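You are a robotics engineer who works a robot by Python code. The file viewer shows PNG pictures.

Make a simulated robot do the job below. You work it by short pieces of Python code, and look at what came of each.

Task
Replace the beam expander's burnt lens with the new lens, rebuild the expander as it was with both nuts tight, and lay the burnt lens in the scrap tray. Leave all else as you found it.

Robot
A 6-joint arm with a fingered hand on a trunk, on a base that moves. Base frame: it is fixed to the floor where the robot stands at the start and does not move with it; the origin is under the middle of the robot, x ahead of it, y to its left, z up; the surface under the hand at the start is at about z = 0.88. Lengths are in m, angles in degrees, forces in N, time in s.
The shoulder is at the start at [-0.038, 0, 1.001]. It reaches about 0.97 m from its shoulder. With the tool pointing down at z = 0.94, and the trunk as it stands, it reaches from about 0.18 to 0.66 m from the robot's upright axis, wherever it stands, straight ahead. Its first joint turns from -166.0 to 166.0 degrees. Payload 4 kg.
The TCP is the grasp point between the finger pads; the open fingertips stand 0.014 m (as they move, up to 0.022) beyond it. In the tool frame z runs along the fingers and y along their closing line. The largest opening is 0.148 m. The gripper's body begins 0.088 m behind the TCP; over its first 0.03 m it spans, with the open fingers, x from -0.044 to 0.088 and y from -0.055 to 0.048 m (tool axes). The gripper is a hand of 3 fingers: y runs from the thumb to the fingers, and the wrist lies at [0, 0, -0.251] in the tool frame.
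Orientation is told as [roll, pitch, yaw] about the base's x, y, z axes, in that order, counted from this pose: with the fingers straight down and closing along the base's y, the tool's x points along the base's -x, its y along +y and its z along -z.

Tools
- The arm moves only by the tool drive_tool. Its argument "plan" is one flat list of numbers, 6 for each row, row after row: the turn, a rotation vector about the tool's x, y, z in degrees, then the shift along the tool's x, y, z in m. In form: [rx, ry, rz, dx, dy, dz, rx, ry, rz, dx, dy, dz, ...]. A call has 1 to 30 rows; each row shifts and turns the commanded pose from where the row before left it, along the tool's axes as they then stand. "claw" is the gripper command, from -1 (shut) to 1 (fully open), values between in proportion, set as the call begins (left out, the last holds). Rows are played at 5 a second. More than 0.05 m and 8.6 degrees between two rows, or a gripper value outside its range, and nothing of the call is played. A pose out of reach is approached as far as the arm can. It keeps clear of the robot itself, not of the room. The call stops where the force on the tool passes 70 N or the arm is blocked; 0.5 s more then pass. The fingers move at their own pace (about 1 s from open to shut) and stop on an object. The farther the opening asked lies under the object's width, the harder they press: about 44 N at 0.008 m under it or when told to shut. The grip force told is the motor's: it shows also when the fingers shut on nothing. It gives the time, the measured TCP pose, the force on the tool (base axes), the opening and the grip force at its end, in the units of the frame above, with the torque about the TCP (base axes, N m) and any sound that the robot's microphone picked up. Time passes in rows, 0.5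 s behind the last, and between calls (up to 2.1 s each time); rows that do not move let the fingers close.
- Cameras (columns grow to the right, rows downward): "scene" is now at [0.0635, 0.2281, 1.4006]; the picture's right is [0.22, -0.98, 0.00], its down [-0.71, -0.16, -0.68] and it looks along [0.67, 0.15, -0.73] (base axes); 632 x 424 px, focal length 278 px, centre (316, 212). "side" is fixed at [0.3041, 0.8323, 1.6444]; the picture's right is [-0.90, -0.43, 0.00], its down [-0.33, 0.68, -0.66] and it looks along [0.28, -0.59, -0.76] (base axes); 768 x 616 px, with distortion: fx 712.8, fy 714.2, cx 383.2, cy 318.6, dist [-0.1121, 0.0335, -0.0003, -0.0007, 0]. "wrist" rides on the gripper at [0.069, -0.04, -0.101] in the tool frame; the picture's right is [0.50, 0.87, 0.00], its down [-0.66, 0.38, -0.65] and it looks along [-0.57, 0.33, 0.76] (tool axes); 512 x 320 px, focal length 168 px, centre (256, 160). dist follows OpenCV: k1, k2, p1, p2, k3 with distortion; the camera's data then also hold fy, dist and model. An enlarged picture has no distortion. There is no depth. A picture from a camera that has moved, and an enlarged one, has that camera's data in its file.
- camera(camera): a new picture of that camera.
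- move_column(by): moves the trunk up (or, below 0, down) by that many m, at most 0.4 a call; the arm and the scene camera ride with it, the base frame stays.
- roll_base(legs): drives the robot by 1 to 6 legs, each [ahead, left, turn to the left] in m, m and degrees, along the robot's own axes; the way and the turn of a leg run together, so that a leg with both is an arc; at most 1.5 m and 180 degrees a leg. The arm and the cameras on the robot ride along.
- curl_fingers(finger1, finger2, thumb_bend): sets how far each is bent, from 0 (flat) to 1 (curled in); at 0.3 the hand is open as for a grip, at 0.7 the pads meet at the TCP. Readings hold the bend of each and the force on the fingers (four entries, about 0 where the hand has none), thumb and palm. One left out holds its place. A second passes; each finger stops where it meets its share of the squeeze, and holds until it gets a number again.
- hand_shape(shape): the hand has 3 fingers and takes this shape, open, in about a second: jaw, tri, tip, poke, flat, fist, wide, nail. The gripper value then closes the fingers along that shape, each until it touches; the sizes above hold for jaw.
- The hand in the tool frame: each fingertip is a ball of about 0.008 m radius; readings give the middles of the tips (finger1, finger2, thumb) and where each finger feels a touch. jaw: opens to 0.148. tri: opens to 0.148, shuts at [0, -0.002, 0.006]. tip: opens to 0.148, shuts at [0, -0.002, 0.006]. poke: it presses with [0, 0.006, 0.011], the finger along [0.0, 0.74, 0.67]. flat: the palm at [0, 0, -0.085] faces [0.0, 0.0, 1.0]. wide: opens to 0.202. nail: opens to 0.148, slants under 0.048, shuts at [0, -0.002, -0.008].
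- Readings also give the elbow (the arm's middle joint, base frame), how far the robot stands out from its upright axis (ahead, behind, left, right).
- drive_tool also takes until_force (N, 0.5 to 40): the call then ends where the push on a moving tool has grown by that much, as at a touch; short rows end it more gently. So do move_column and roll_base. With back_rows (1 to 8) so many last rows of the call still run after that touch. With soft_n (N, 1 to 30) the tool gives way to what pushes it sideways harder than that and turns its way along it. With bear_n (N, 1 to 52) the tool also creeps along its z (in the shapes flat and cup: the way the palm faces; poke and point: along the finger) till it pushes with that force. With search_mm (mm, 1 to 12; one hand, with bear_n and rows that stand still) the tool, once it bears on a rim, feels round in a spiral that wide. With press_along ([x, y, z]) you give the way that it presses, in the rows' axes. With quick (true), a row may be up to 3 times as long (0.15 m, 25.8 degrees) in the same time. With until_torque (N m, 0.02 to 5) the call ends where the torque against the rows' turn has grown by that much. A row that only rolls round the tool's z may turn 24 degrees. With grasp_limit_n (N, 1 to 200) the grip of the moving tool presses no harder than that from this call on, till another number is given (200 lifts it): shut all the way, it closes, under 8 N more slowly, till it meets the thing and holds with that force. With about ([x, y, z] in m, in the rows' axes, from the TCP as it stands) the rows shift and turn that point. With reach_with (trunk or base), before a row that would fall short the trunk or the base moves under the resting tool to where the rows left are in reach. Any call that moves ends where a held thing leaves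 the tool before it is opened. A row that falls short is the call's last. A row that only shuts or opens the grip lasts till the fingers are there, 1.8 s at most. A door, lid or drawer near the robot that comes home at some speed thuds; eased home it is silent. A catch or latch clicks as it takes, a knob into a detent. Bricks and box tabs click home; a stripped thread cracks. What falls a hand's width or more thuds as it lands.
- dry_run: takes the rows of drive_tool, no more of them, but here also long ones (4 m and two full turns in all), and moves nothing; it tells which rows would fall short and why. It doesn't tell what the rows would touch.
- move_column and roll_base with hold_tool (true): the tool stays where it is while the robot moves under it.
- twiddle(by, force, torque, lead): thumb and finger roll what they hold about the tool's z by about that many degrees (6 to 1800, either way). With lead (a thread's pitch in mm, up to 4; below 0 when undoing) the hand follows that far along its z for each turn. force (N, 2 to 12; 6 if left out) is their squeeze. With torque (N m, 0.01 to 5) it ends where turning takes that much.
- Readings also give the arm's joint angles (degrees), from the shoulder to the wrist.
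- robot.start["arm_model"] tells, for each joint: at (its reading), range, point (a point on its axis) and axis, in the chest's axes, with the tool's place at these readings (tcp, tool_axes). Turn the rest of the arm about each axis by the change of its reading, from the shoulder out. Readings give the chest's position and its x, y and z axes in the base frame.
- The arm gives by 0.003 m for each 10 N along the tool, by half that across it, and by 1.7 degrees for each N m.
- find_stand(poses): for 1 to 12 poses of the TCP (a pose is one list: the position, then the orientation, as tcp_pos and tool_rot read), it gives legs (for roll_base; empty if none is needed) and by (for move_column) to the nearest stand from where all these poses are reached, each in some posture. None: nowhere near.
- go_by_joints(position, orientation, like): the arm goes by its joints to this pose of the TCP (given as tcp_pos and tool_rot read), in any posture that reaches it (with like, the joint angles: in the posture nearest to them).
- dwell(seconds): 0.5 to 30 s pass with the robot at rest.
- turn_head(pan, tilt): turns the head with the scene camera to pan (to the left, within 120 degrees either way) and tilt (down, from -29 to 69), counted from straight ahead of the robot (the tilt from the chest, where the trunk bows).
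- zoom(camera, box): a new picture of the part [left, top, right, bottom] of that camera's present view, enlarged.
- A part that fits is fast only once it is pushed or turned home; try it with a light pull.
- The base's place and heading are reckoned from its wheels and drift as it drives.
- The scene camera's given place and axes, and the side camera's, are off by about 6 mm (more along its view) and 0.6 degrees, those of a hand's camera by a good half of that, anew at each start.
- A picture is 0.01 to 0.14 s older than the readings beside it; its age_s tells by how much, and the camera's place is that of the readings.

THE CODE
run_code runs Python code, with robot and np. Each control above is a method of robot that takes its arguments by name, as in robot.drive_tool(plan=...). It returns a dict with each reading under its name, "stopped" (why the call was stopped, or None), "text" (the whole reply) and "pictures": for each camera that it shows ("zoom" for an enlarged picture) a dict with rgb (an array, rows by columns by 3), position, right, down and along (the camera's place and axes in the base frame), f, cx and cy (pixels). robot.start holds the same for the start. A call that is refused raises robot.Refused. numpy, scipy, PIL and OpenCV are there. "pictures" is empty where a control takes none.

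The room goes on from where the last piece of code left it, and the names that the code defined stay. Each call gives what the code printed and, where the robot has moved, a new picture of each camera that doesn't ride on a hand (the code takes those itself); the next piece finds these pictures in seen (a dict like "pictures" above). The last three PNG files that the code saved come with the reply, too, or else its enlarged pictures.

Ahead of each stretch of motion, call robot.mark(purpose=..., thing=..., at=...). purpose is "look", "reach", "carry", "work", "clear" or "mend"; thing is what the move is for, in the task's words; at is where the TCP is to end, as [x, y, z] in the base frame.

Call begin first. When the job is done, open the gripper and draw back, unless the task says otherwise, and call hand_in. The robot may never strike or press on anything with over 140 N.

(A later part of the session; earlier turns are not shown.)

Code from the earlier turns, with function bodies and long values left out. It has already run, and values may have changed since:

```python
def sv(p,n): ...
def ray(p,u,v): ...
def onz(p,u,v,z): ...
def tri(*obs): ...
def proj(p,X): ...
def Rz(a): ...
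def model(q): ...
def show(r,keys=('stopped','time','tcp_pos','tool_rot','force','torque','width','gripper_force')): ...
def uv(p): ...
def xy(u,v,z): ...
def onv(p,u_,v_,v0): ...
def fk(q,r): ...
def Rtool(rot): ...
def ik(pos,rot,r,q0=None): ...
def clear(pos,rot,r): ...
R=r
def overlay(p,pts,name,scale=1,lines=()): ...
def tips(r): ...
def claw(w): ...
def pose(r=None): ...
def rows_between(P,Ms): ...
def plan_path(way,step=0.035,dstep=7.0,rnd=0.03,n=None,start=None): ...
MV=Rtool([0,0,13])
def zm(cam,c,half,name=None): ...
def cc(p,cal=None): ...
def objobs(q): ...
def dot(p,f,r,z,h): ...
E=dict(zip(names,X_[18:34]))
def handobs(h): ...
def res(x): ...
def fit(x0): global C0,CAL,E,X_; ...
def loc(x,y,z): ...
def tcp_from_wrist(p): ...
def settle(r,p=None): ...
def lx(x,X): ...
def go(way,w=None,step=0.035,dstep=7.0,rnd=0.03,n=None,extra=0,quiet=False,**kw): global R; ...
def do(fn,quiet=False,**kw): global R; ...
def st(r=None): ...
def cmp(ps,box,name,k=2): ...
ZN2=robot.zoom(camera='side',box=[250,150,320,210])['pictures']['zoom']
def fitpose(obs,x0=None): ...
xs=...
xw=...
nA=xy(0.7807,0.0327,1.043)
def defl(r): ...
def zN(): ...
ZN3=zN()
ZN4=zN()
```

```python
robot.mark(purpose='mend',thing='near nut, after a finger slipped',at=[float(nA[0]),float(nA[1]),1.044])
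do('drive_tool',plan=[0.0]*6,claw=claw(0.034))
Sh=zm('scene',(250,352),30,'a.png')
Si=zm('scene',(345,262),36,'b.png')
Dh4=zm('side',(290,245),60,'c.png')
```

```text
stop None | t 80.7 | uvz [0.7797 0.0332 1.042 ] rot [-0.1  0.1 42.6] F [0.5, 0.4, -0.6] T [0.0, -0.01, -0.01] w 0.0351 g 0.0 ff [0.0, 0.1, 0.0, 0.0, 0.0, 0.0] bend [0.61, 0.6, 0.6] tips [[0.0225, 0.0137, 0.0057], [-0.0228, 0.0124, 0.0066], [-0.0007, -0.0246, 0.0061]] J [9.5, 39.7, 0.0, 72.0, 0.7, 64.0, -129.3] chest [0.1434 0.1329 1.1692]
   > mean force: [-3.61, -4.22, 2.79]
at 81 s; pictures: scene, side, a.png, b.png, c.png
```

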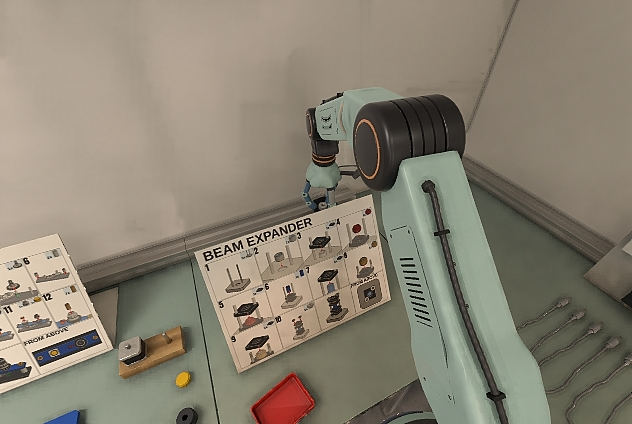

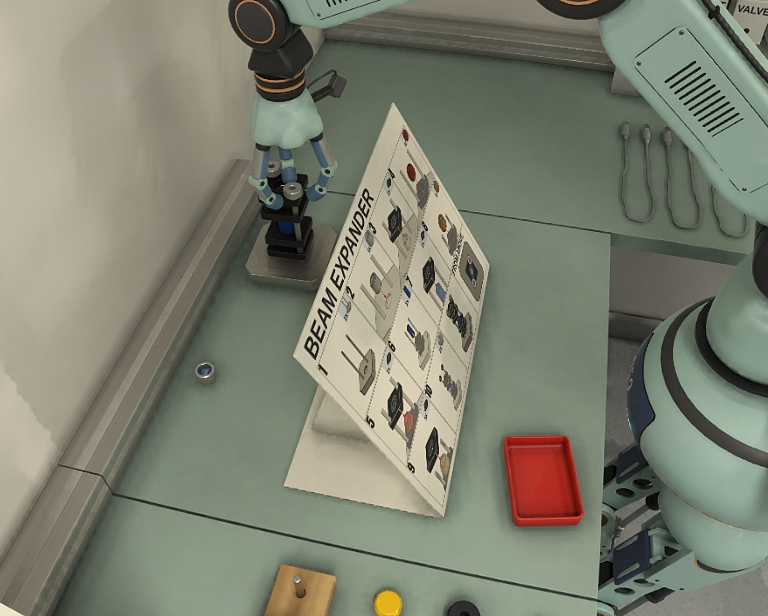

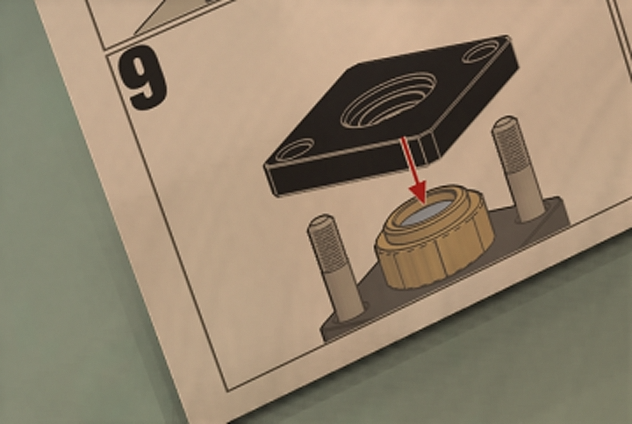

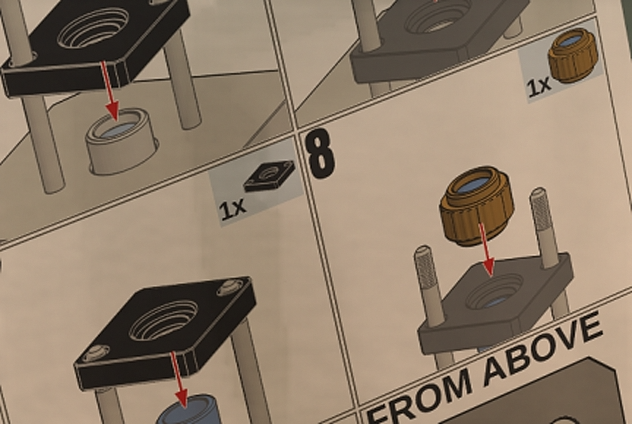

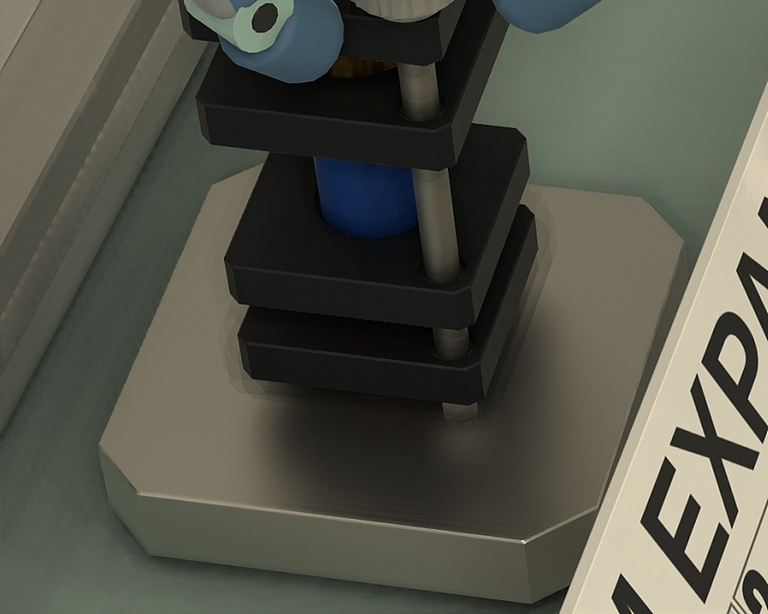

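```python
ZN5=zN();cmp([ZN2,ZN5],(335,300,585,520),'a.png',3)
sv(ZN5,'b.png')
Wk=zm('wrist',(252,150),43,'c.png')
```

```text
at 81 s; pictures: a.png, b.png, c.png
```

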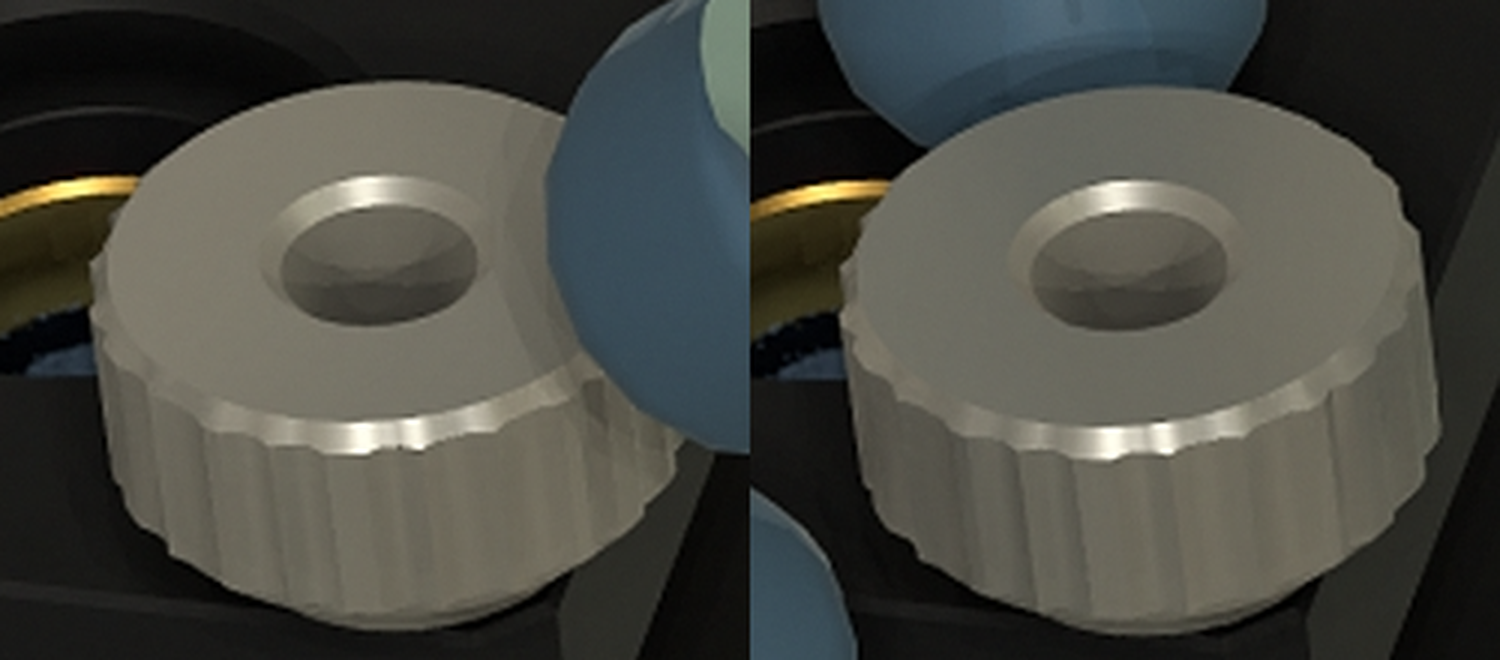

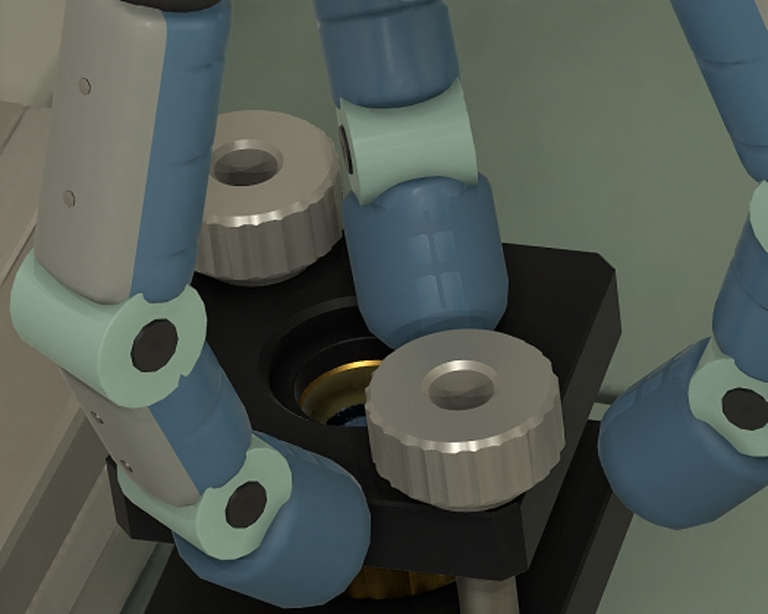

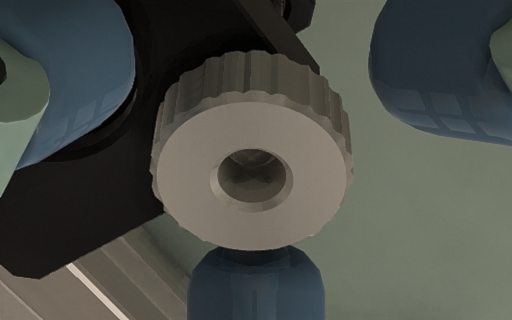

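```python
print(uv(onz(cc(Wk),252,181,1.043)),uv(onz(cc(ZN5),461,384,1.043)))
robot.mark(purpose='work',thing='near nut',at=[float(nA[0]),float(nA[1]),1.044])
go([(xy(0.7807,0.0330,1.0435),Rtool([0,0,5]))],dstep=8,grasp_limit_n=200)
do('twiddle',by=-60,lead=-1.25,torque=0.7,force=12)
ZN6=zN();cmp([ZN5,ZN6],(335,300,585,520),'a.png',3)
sv(ZN6,'b.png')
Dh5=zm('side',(290,245),60,'c.png')
```

```text
[0.7794 0.0332 1.043 ] [0.7802 0.0333 1.043 ]
stop None | t 82.5 | uvz [0.7817 0.0322 1.0451] rot [0.4 0.2 5.3] F [-0.6, 0.7, -0.7] T [-0.01, -0.01, -0.01] w 0.0344 g 0.1 ff [0.0, 0.0, 0.0, 0.0, 0.0, 0.1] bend [0.61, 0.61, 0.6] tips [[0.0225, 0.0137, 0.0057], [-0.022, 0.0138, 0.0059], [-0.0007, -0.0246, 0.0061]] J [9.7, 40.0, 0.0, 71.2, 1.3, 64.9, -92.4] chest [0.1434 0.1329 1.1693]
stop None | t 90.0 | uvz [0.7844 0.0328 1.0467] rot [-0.1 -0.3 65.5] F [4.3, -0.1, 1.9] T [0.01, -0.03, 0.01] w 0.0287 g 0.0 ff [2.9, 2.0, 0.0, 0.0, 3.3, 0.0] bend [0.7, 0.65, 0.63] tips [[0.0166, -0.005, 0.0], [-0.016, 0.0101, 0.0044], [0.0, -0.0147, 0.002]] J [9.5, 40.0, 0.0, 70.9, 0.9, 64.8, -152.2] chest [0.1437 0.1326 1.1693]
   > mean force: [5.92, 0.54, 2.06]
   > touch: [[0.0132, -0.003, 0.0049], [-0.0106, 0.0079, 0.0055], [0.0004, -0.0088, 0.0052]]
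   > fingers rolled: -60.0
   > strokes: 1
at 90 s; pictures: scene, side, a.png, b.png, c.png
```

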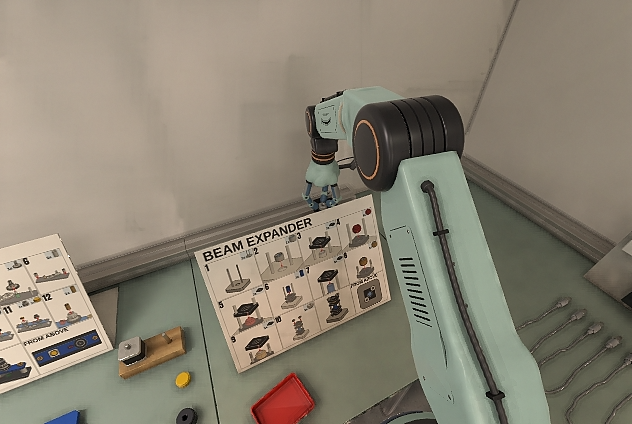

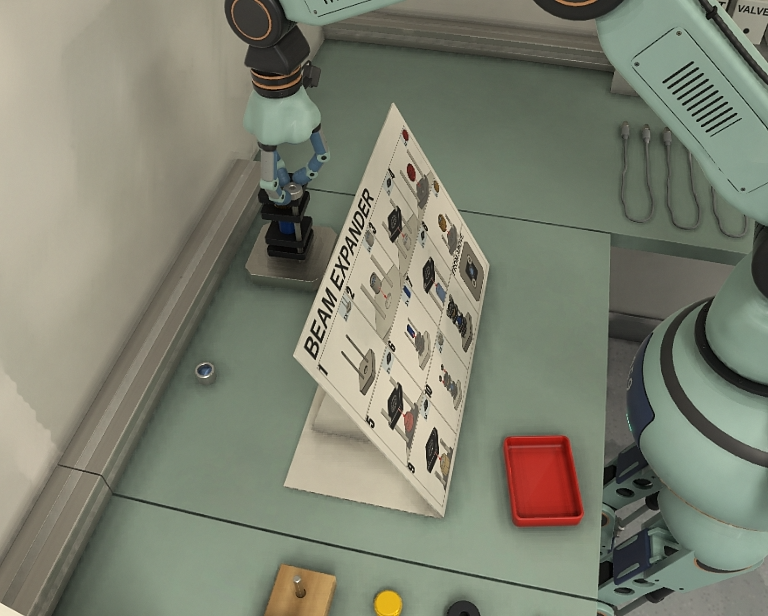

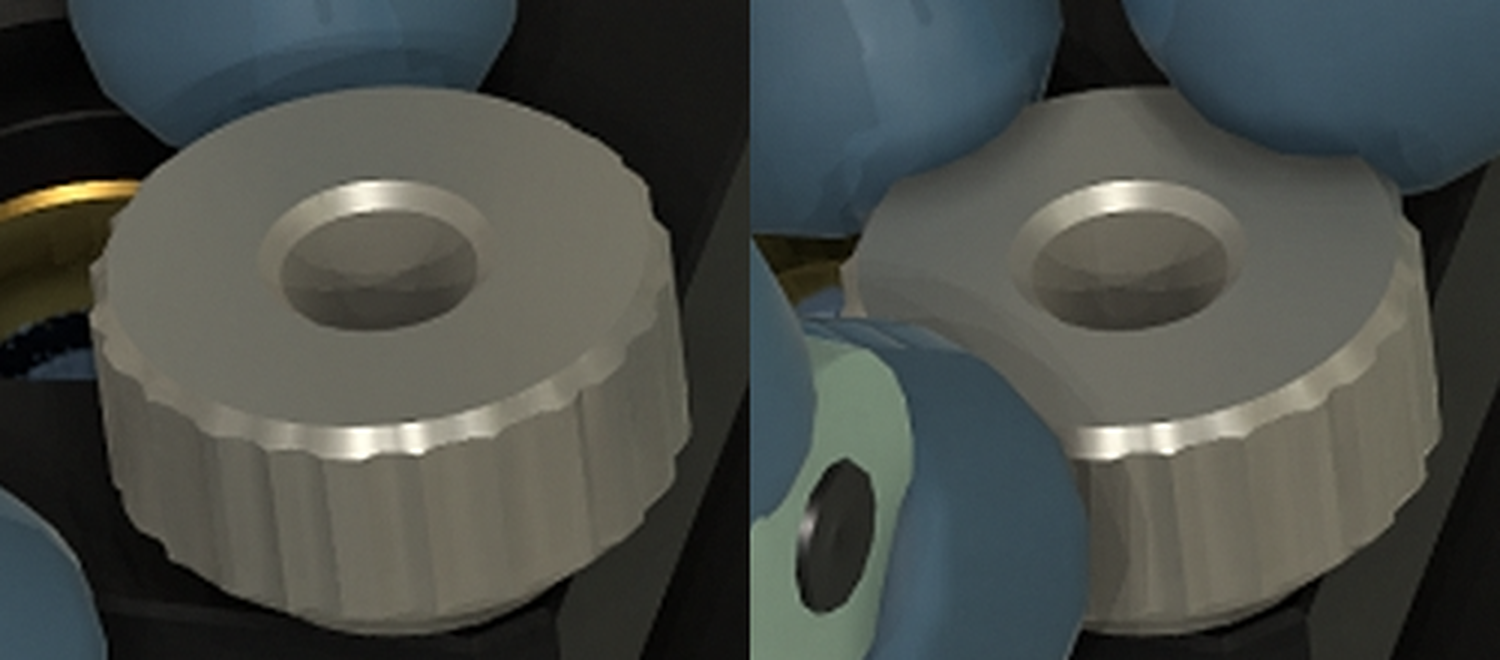

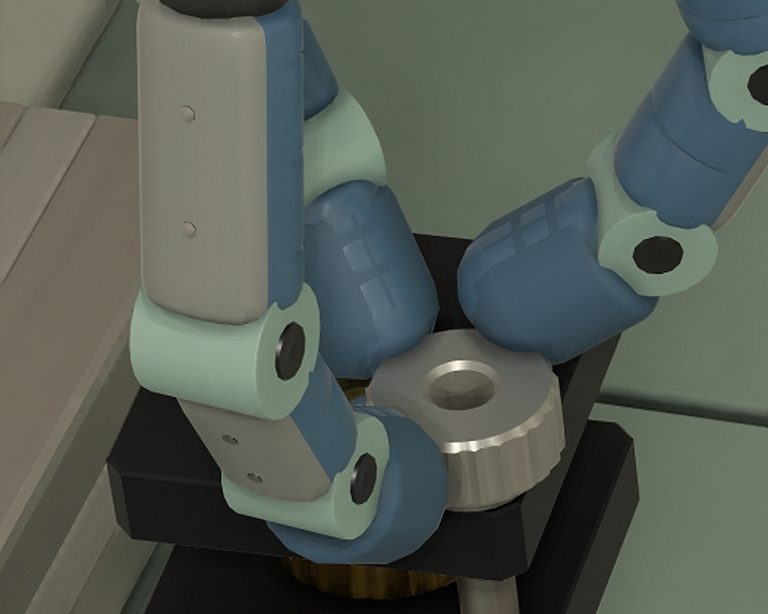

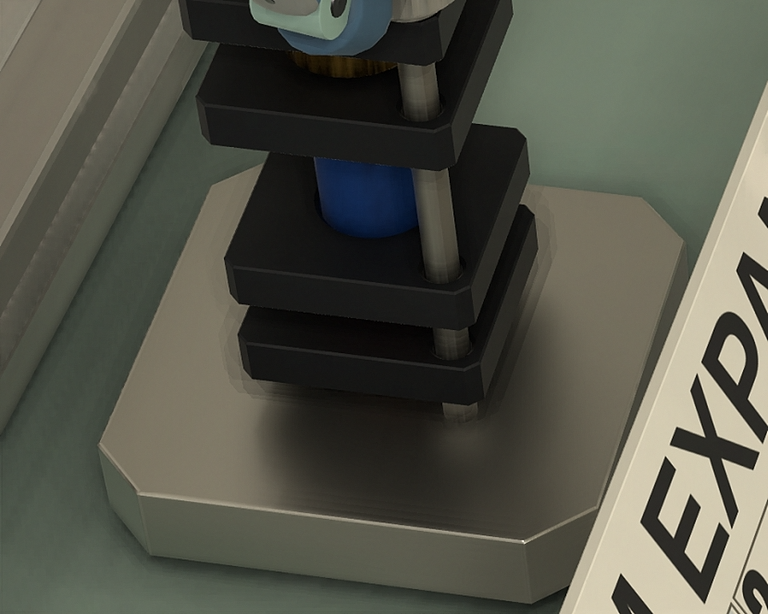

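```python
Dk=zm('side',(290,155),62,'a.png')
Wl=zm('wrist',(256,190),200,'b.png')
Sk=zm('scene',(325,190),36,'c.png')
print(R['text'])
```

```text
time: 90.0
tcp_pos: [0.7556, 0.2074, 1.0466]
tool_rot: [-0.1, -0.1, 65.5]
force: [4.3, -0.1, 1.9]
mean force: [5.92, 0.54, 2.06]
torque: [0.01, -0.03, 0.01]
width: 0.0287
gripper_force: 0.0
shape: tip
bend: [0.7, 0.65, 0.63]
finger forces: [2.9, 2.0, 0.0, 0.0, 3.3, 0.0]
fingertips: [[0.0166, -0.005, 0.0], [-0.016, 0.0101, 0.0044], [0.0, -0.0147, 0.002]]
touch: [[0.0132, -0.003, 0.0049], [-0.0106, 0.0079, 0.0055], [0.0004, -0.0088, 0.0052]]
joint angles: [9.5, 40.0, 0.0, 70.9, 0.9, 64.8, -152.2]
elbow: [0.4296, 0.1868, 1.411]
trunk travel left (down, up): [-0.314, 0.003]
robot x, y, heading: [0.1478, 0.1692, 13.0]
stands out: [0.659, 0.26, 0.36, 0.26]
chest position: [0.1102, 0.1615, 1.1693]
chest axes: [[0.9715, 0.2252, -0.0735], [-0.2258, 0.9742, 0.0001], [0.0716, 0.0165, 0.9973]]
head pan, tilt: [-25.0, 42.0]
fingers rolled: -60.0
strokes: 1
at 90 s; pictures: a.png, b.png, c.png
```

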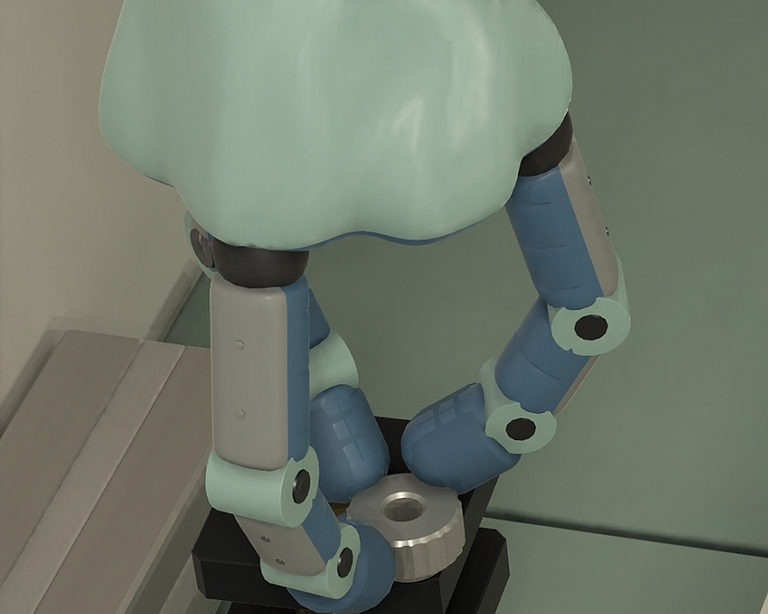

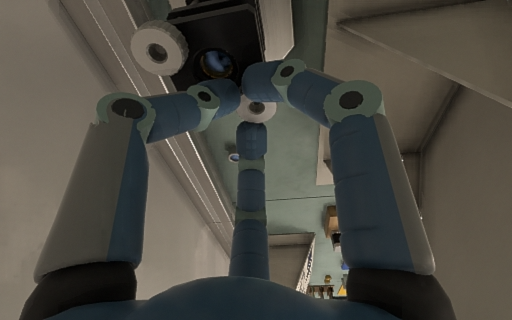

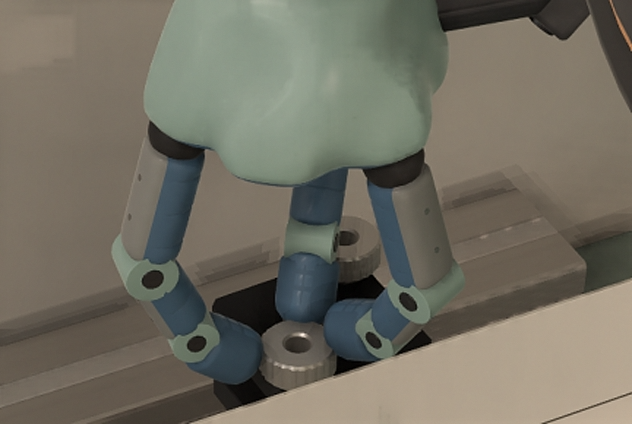

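```python
robot.mark(purpose='mend',thing='near nut, new grip after the slip',at=[float(nA[0]),float(nA[1]),1.044])
do('drive_tool',plan=[0.0]*6,claw=claw(0.05),grasp_limit_n=6,quiet=True)
nA=xy(0.7801,0.0332,1.043)
def at_point(X,c,M): return np.array(X)-M@np.array(c)
cP=np.array([-0.009,-0.0052,0.006])
M=Rtool([0,0,8])
go([(at_point(np.r_[nA[:2],1.0372],cP,M),M)],dstep=8)
def inhand(X,r=None):
    P,M=pose(r);return M.T@(np.array(X)-P)
print('nut in hand',inhand(nA))
Wm=zm('wrist',(245,150),64,'a.png');print(proj(cc(Wm),nA))
sv(zN(),'b.png')
```

```text
stop None | t 94.8 | uvz [0.7701 0.0381 1.0394] rot [ 0.  -0.3  8. ] F [0.0, -0.3, 0.0] T [0.0, -0.03, -0.01] w 0.0508 g 0.0 ff [0.0, 0.1, 0.0, 0.0, 0.0, 0.0] bend [0.56, 0.57, 0.56] tips [[0.0283, 0.0159, 0.0064], [-0.0281, 0.0166, 0.0064], [0.0, -0.0326, 0.006]] J [9.1, 37.8, 0.0, 76.1, 0.9, 61.7, -94.5] chest [0.1433 0.1328 1.1693]
nut in hand [-0.0104 -0.004  -0.0035]
[[233.5534 212.1847]]
at 95 s; pictures: scene, side, a.png, b.png
```

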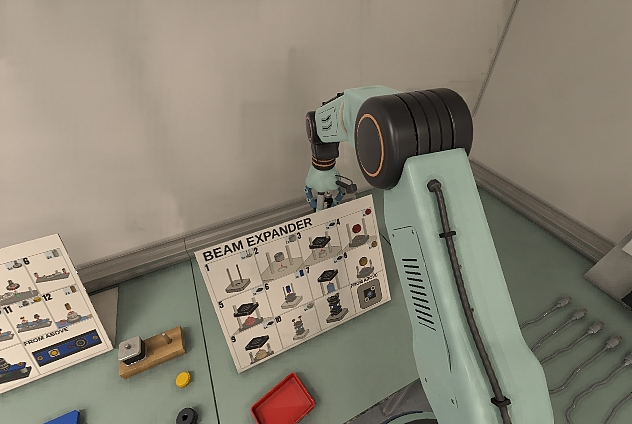

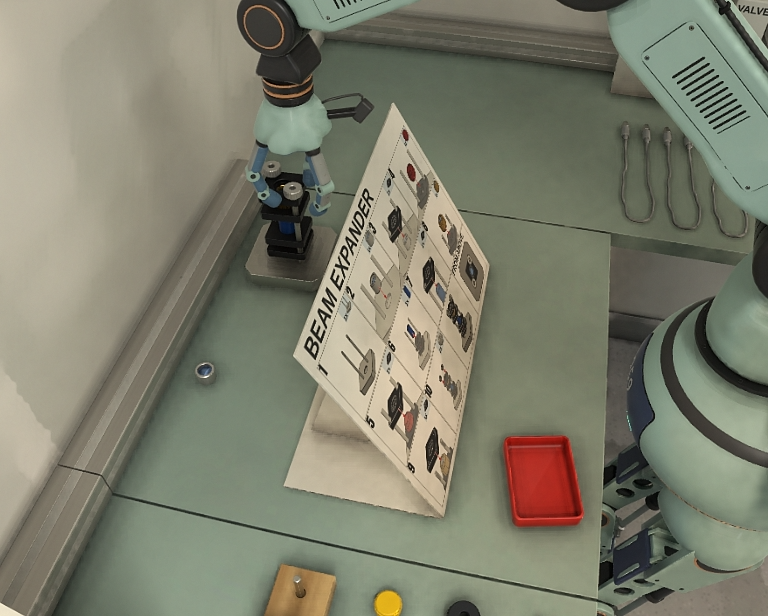

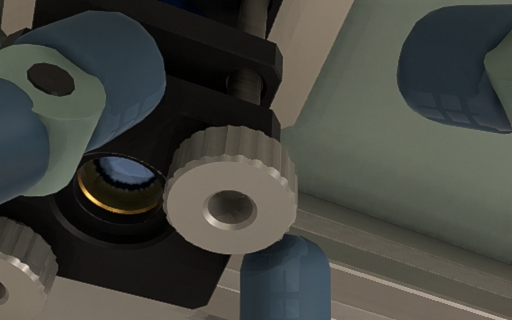

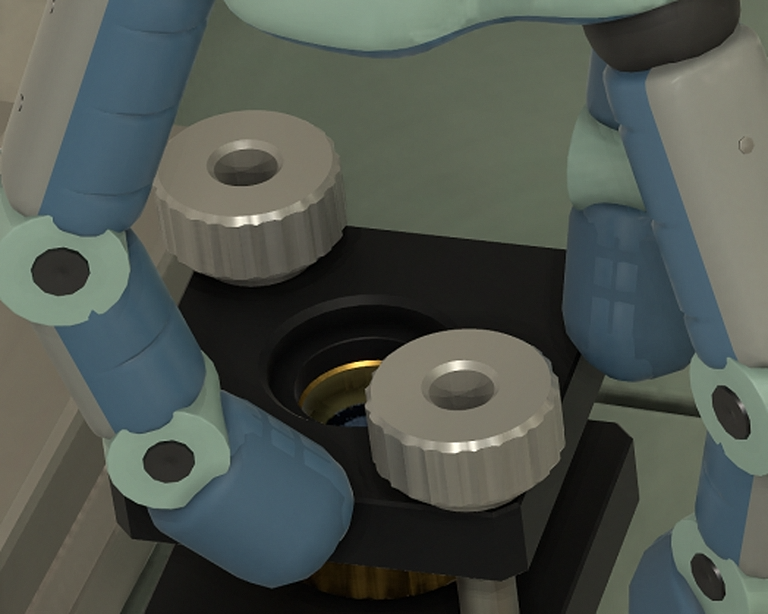

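```python
go([(at_point(np.r_[nA[:2],1.0372],cP,M),M)],n=2,quiet=True);print('nut in hand',inhand(nA))
robot.mark(purpose='work',thing='near nut',at=[float(x) for x in R['tcp_pos']])
do('curl_fingers',finger2=0.645,thumb_bend=0.645)
def rep():
    P,M=pose();d,rr=defl(R);F=M.T@np.array(R.get('mean force',R['force']));T=np.array(R['torque'])
    Tn=(T+np.cross(P-np.r_[NUT[:2],P[2]],np.array(R['force'])))[2]
    print('yaw',R['tool_rot'][2].round(1),'nut',(inhand(NUT)*1000).round(1),'Ftool',F.round(1),'Tz',T[2],'Tnut',round(Tn,2),'ff',R['finger forces'],'g',R['gripper_force'],'d',d,'r',rr,'z',[t[2] for t in R['fingertips']],'b',R['bend'],R['stopped'])
NUT=nA;rep()
Wm=zm('wrist',(245,150),64,'a.png')
```

```text
nut in hand [-0.0084 -0.0057  0.0014]
stop None | t 96.8 | uvz [0.7721 0.0393 1.0443] rot [-0.2  0.3  8.1] F [1.2, -1.7, -0.1] T [-0.01, 0.03, 0.02] w 0.0326 g 0.5 ff [0.0, 0.2, 0.0, 0.1, 0.7, 0.0] bend [0.56, 0.61, 0.63] tips [[0.0283, 0.0159, 0.0064], [-0.0223, 0.0125, 0.0062], [0.0002, -0.0219, 0.006]] J [8.9, 38.2, 0.0, 74.7, 0.5, 63.4, -94.2] chest [0.1433 0.1327 1.1693]
   > mean force: [-0.09, -0.07, 0.0]
   > touch: [-, -, [-0.0031, -0.0166, 0.0062]]
yaw 8.1 nut [-8.5 -5.4  1.3] Ftool [ 0.1 -0.1  0. ] Tz 0.02 Tnut 0.03 ff [0.0, 0.2, 0.0, 0.1, 0.7, 0.0] g 0.5 d [-0.4, 0.3, 0.2] r [32.5, 25.6, 21.9] z [0.0064, 0.0062, 0.006] b [0.56, 0.61, 0.63] None
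at 97 s; pictures: scene, side, a.png
```

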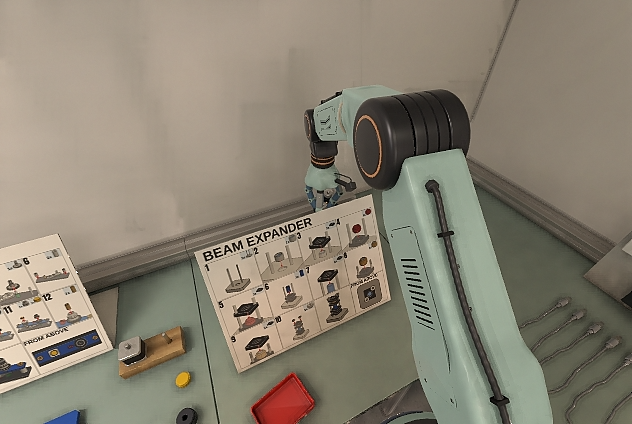

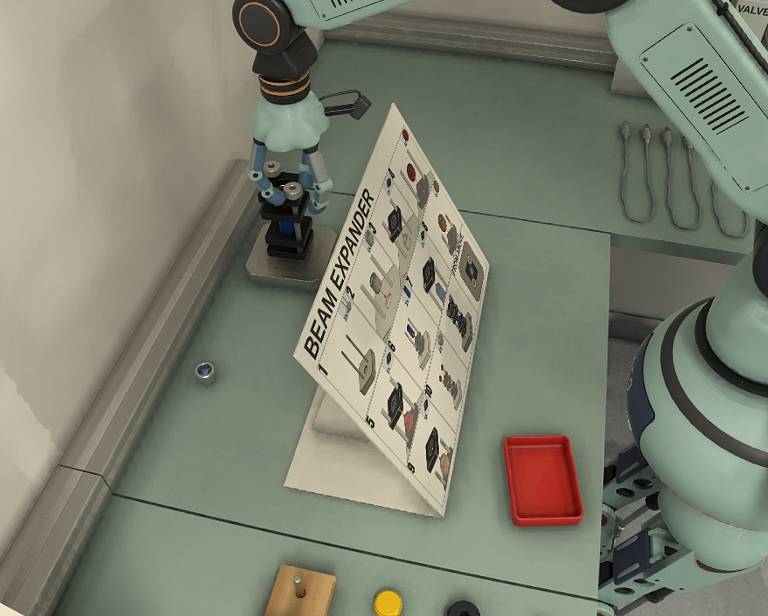

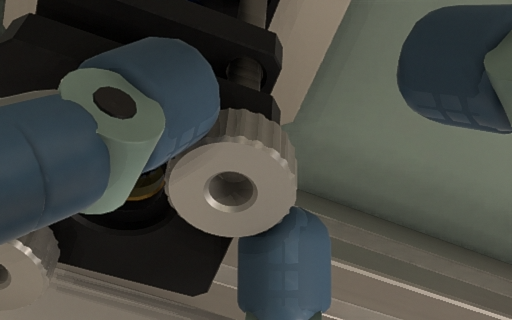

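```python
do('drive_tool',quiet=True,plan=[0.0]*24,grasp_limit_n=12);rep()
do('curl_fingers',quiet=True,finger2=0.66,thumb_bend=0.66);rep()
```

```text
yaw 8.1 nut [-8.3 -5.5  1.1] Ftool [-0.3 -1.7 -0.7] Tz 0.0 Tnut 0.0 ff [0.0, 5.0, 0.1, 0.1, 5.6, 0.1] g 5.7 d [-0.4, 0.2, 0.7] r [32.5, 23.3, 20.3] z [0.0064, 0.007, 0.0057] b [0.56, 0.62, 0.63] None
yaw 8.1 nut [-11.   -3.5   1.3] Ftool [-0.1 -2.6 -1.8] Tz -0.02 Tnut 0.05 ff [0.1, 4.0, 0.1, 0.0, 8.3, 0.0] g 6.5 d [-0.4, -2.5, -0.3] r [32.5, 24.6, 16.7] z [0.0064, 0.0092, 0.0081] b [0.56, 0.6, 0.67] None
at 99 s; pictures: scene, side
```

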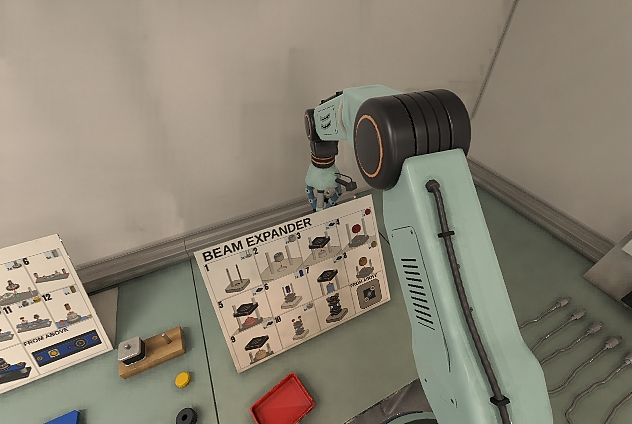

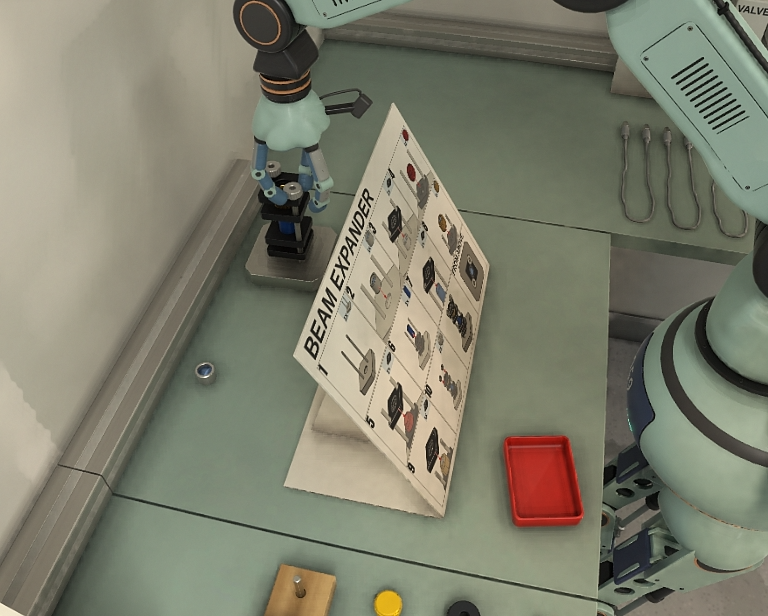

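```python
Wm=zm('wrist',(245,150),64,'a.png');print(proj(cc(Wm),nA));st()
ZN7=zN();sv(ZN7,'b.png');cmp([ZN5,ZN7],(335,300,585,520),'c.png',3)
```

```text
[[236.4512 198.3851]]
stop None | t 98.7 | uvz [0.7695 0.0376 1.0444] rot [-0.3  0.4  8.1] F [0.7, -6.5, 1.5] T [0.01, -0.04, -0.02] w 0.0292 g 6.5 ff [0.1, 4.0, 0.1, 0.0, 8.3, 0.0] bend [0.56, 0.6, 0.67] tips [[0.0283, 0.0159, 0.0064], [-0.0199, 0.0144, 0.0092], [-0.0003, -0.0167, 0.0081]] J [9.0, 38.1, 0.0, 74.7, 0.3, 63.4, -94.1] chest [0.1433 0.1309 1.169 ]
   > mean force: [0.51, -2.55, 1.77]
   > touch: [-, [-0.0175, 0.0094, 0.0092], [-0.0037, -0.0129, 0.0067]]
at 99 s; pictures: a.png, b.png, c.png
```

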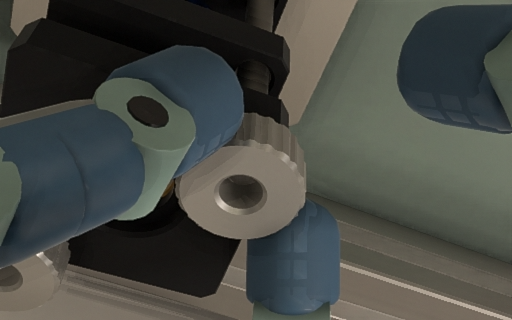

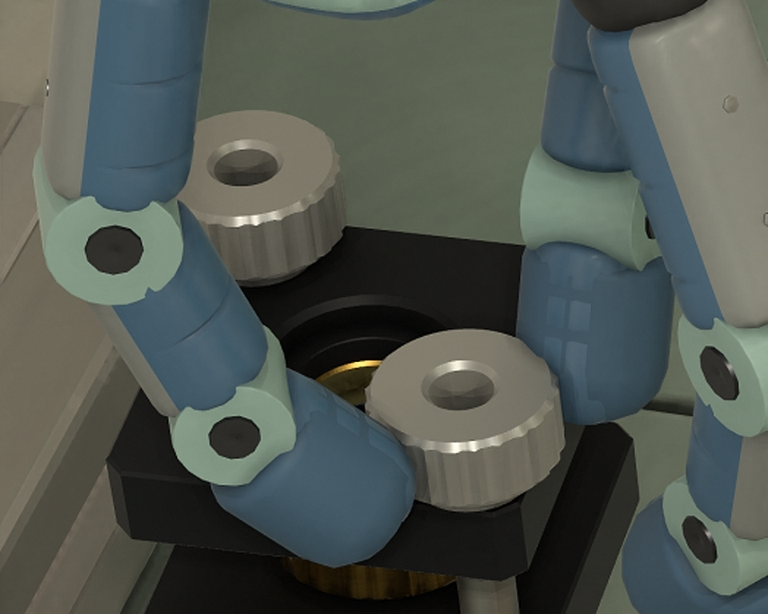

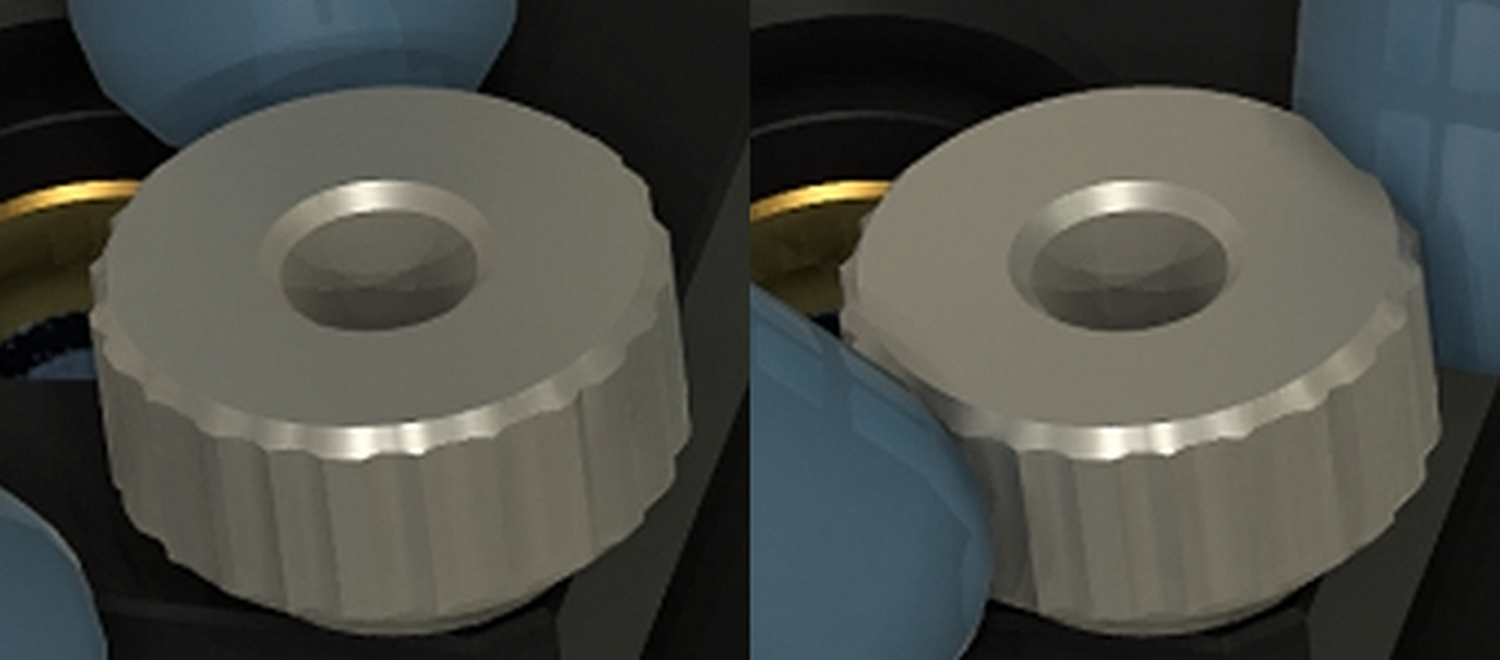

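```python
robot.mark(purpose='mend',thing='near nut, centred grip again',at=[float(nA[0]),float(nA[1]),1.043])
do('drive_tool',plan=[0.0]*6,claw=claw(0.045),quiet=True)
go([(np.r_[nA[:2],1.0425],Rtool([0,0,0]))],n=3,quiet=True);rep()
Wm=zm('wrist',(252,150),64,'a.png');print(proj(cc(Wm),nA))
```

```text
yaw -0.2 nut [-0.3  0.5 -0.9] Ftool [-0.3 -0.1 -0. ] Tz -0.02 Tnut -0.02 ff [0.0, 0.3, 0.0, 0.0, 0.0, 0.1] g 0.1 d [-0.4, -0.7, -0.2] r [30.6, 31.4, 31.1] z [0.0064, 0.0062, 0.0065] b [0.58, 0.58, 0.58] None
[[253.2481 176.5942]]
at 101 s; pictures: scene, side, a.png
```

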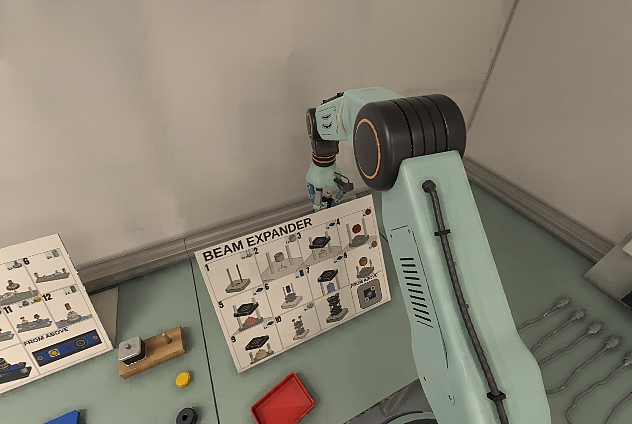

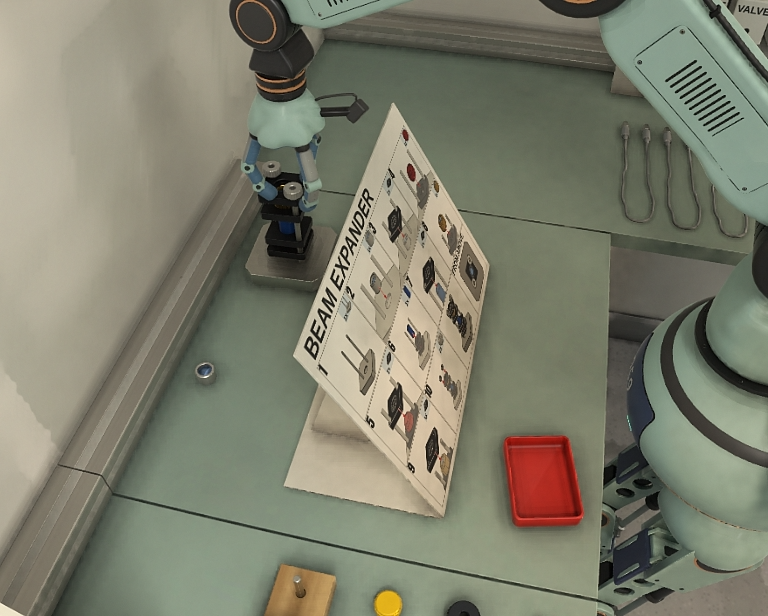

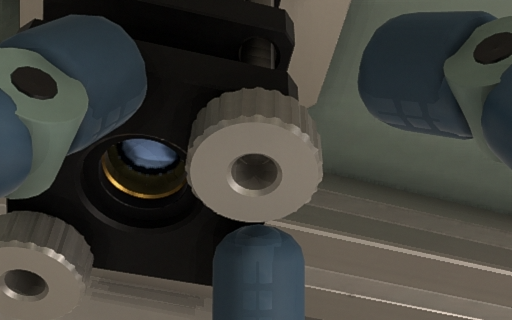

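```python
robot.mark(purpose='work',thing='near nut',at=[float(nA[0]),float(nA[1]),1.043])
do('drive_tool',quiet=True,plan=[0.0]*24,claw=-1,grasp_limit_n=26);rep()
for i in range(6):
    do('drive_tool',quiet=True,plan=[0,0,-4,0,0,0]);rep()
    d,rr=defl(R)
    if max(d)>5.4 or min(d)<-4 or R['stopped'] or np.hypot(*R['force'][:2])>8: break
ZN8=zN();cmp([ZN5,ZN8],(335,300,585,520),'c.png',3)
Wm=zm('wrist',(252,150),64,'a.png')
```

```text
yaw -0.1 nut [ 0.9  0.9 -1.3] Ftool [-0.4 -0.4 -0.5] Tz 0.01 Tnut 0.01 ff [15.5, 18.2, 0.0, 0.0, 17.0, 0.1] g 18.6 d [-0.6, -0.5, -0.1] r [16.5, 19.0, 17.1] z [0.0049, 0.0063, 0.0046] b [0.65, 0.64, 0.65] None
yaw 3.6 nut [ 0.4  0.6 -1. ] Ftool [ 0.4 -0.4  0.2] Tz -0.02 Tnut -0.02 ff [15.2, 20.1, 0.1, 0.0, 16.8, 0.0] g 23.1 d [-0.5, 1.2, -0.4] r [17.9, 18.6, 16.1] z [0.0049, 0.0058, 0.0049] b [0.65, 0.64, 0.65] None
yaw 7.6 nut [-0.4 -0.3 -0.4] Ftool [ 1.1 -2.3  0.7] Tz -0.09 Tnut -0.09 ff [19.1, 23.9, 0.0, 0.0, 22.4, 0.0] g 26.4 d [2.0, 2.3, -0.4] r [16.6, 19.8, 16.1] z [0.0051, 0.0065, 0.0049] b [0.66, 0.64, 0.65] None
yaw 11.7 nut [-0.4  1.5 -1.6] Ftool [ 1.5 -1.5 -0.7] Tz -0.18 Tnut -0.18 ff [20.9, 27.0, 0.0, 0.0, 24.5, 0.0] g 25.4 d [2.5, 3.4, -0.4] r [16.7, 19.2, 16.1] z [0.0052, 0.0053, 0.0049] b [0.66, 0.64, 0.65] None
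yaw 15.5 nut [-0.3  1.8 -2.2] Ftool [ 0.7 -2.7  0.3] Tz -0.23 Tnut -0.23 ff [21.7, 27.5, 0.0, 0.0, 25.1, 0.1] g 25.9 d [3.4, 3.4, -0.4] r [18.0, 19.2, 16.1] z [0.0053, 0.0053, 0.0049] b [0.66, 0.64, 0.65] None
yaw 19.3 nut [-0.1  1.4 -1.3] Ftool [ 1.1 -2.2  0.2] Tz -0.36 Tnut -0.36 ff [23.7, 28.0, 0.0, 0.0, 25.6, 0.1] g 26.6 d [3.4, 4.2, -0.4] r [18.0, 19.4, 16.1] z [0.0053, 0.0046, 0.0049] b [0.66, 0.64, 0.65] None
yaw 23.3 nut [ 1.2 -0.3 -2. ] Ftool [3.8 1.3 0.3] Tz -0.16 Tnut -0.16 ff [21.8, 13.7, 0.1, 0.0, 29.6, 0.1] g 26.0 d [2.2, -11.2, 0.9] r [17.8, 18.1, 16.7] z [0.0049, 0.0039, 0.0065] b [0.66, 0.67, 0.64] None
at 107 s; pictures: scene, side, c.png, a.png
```

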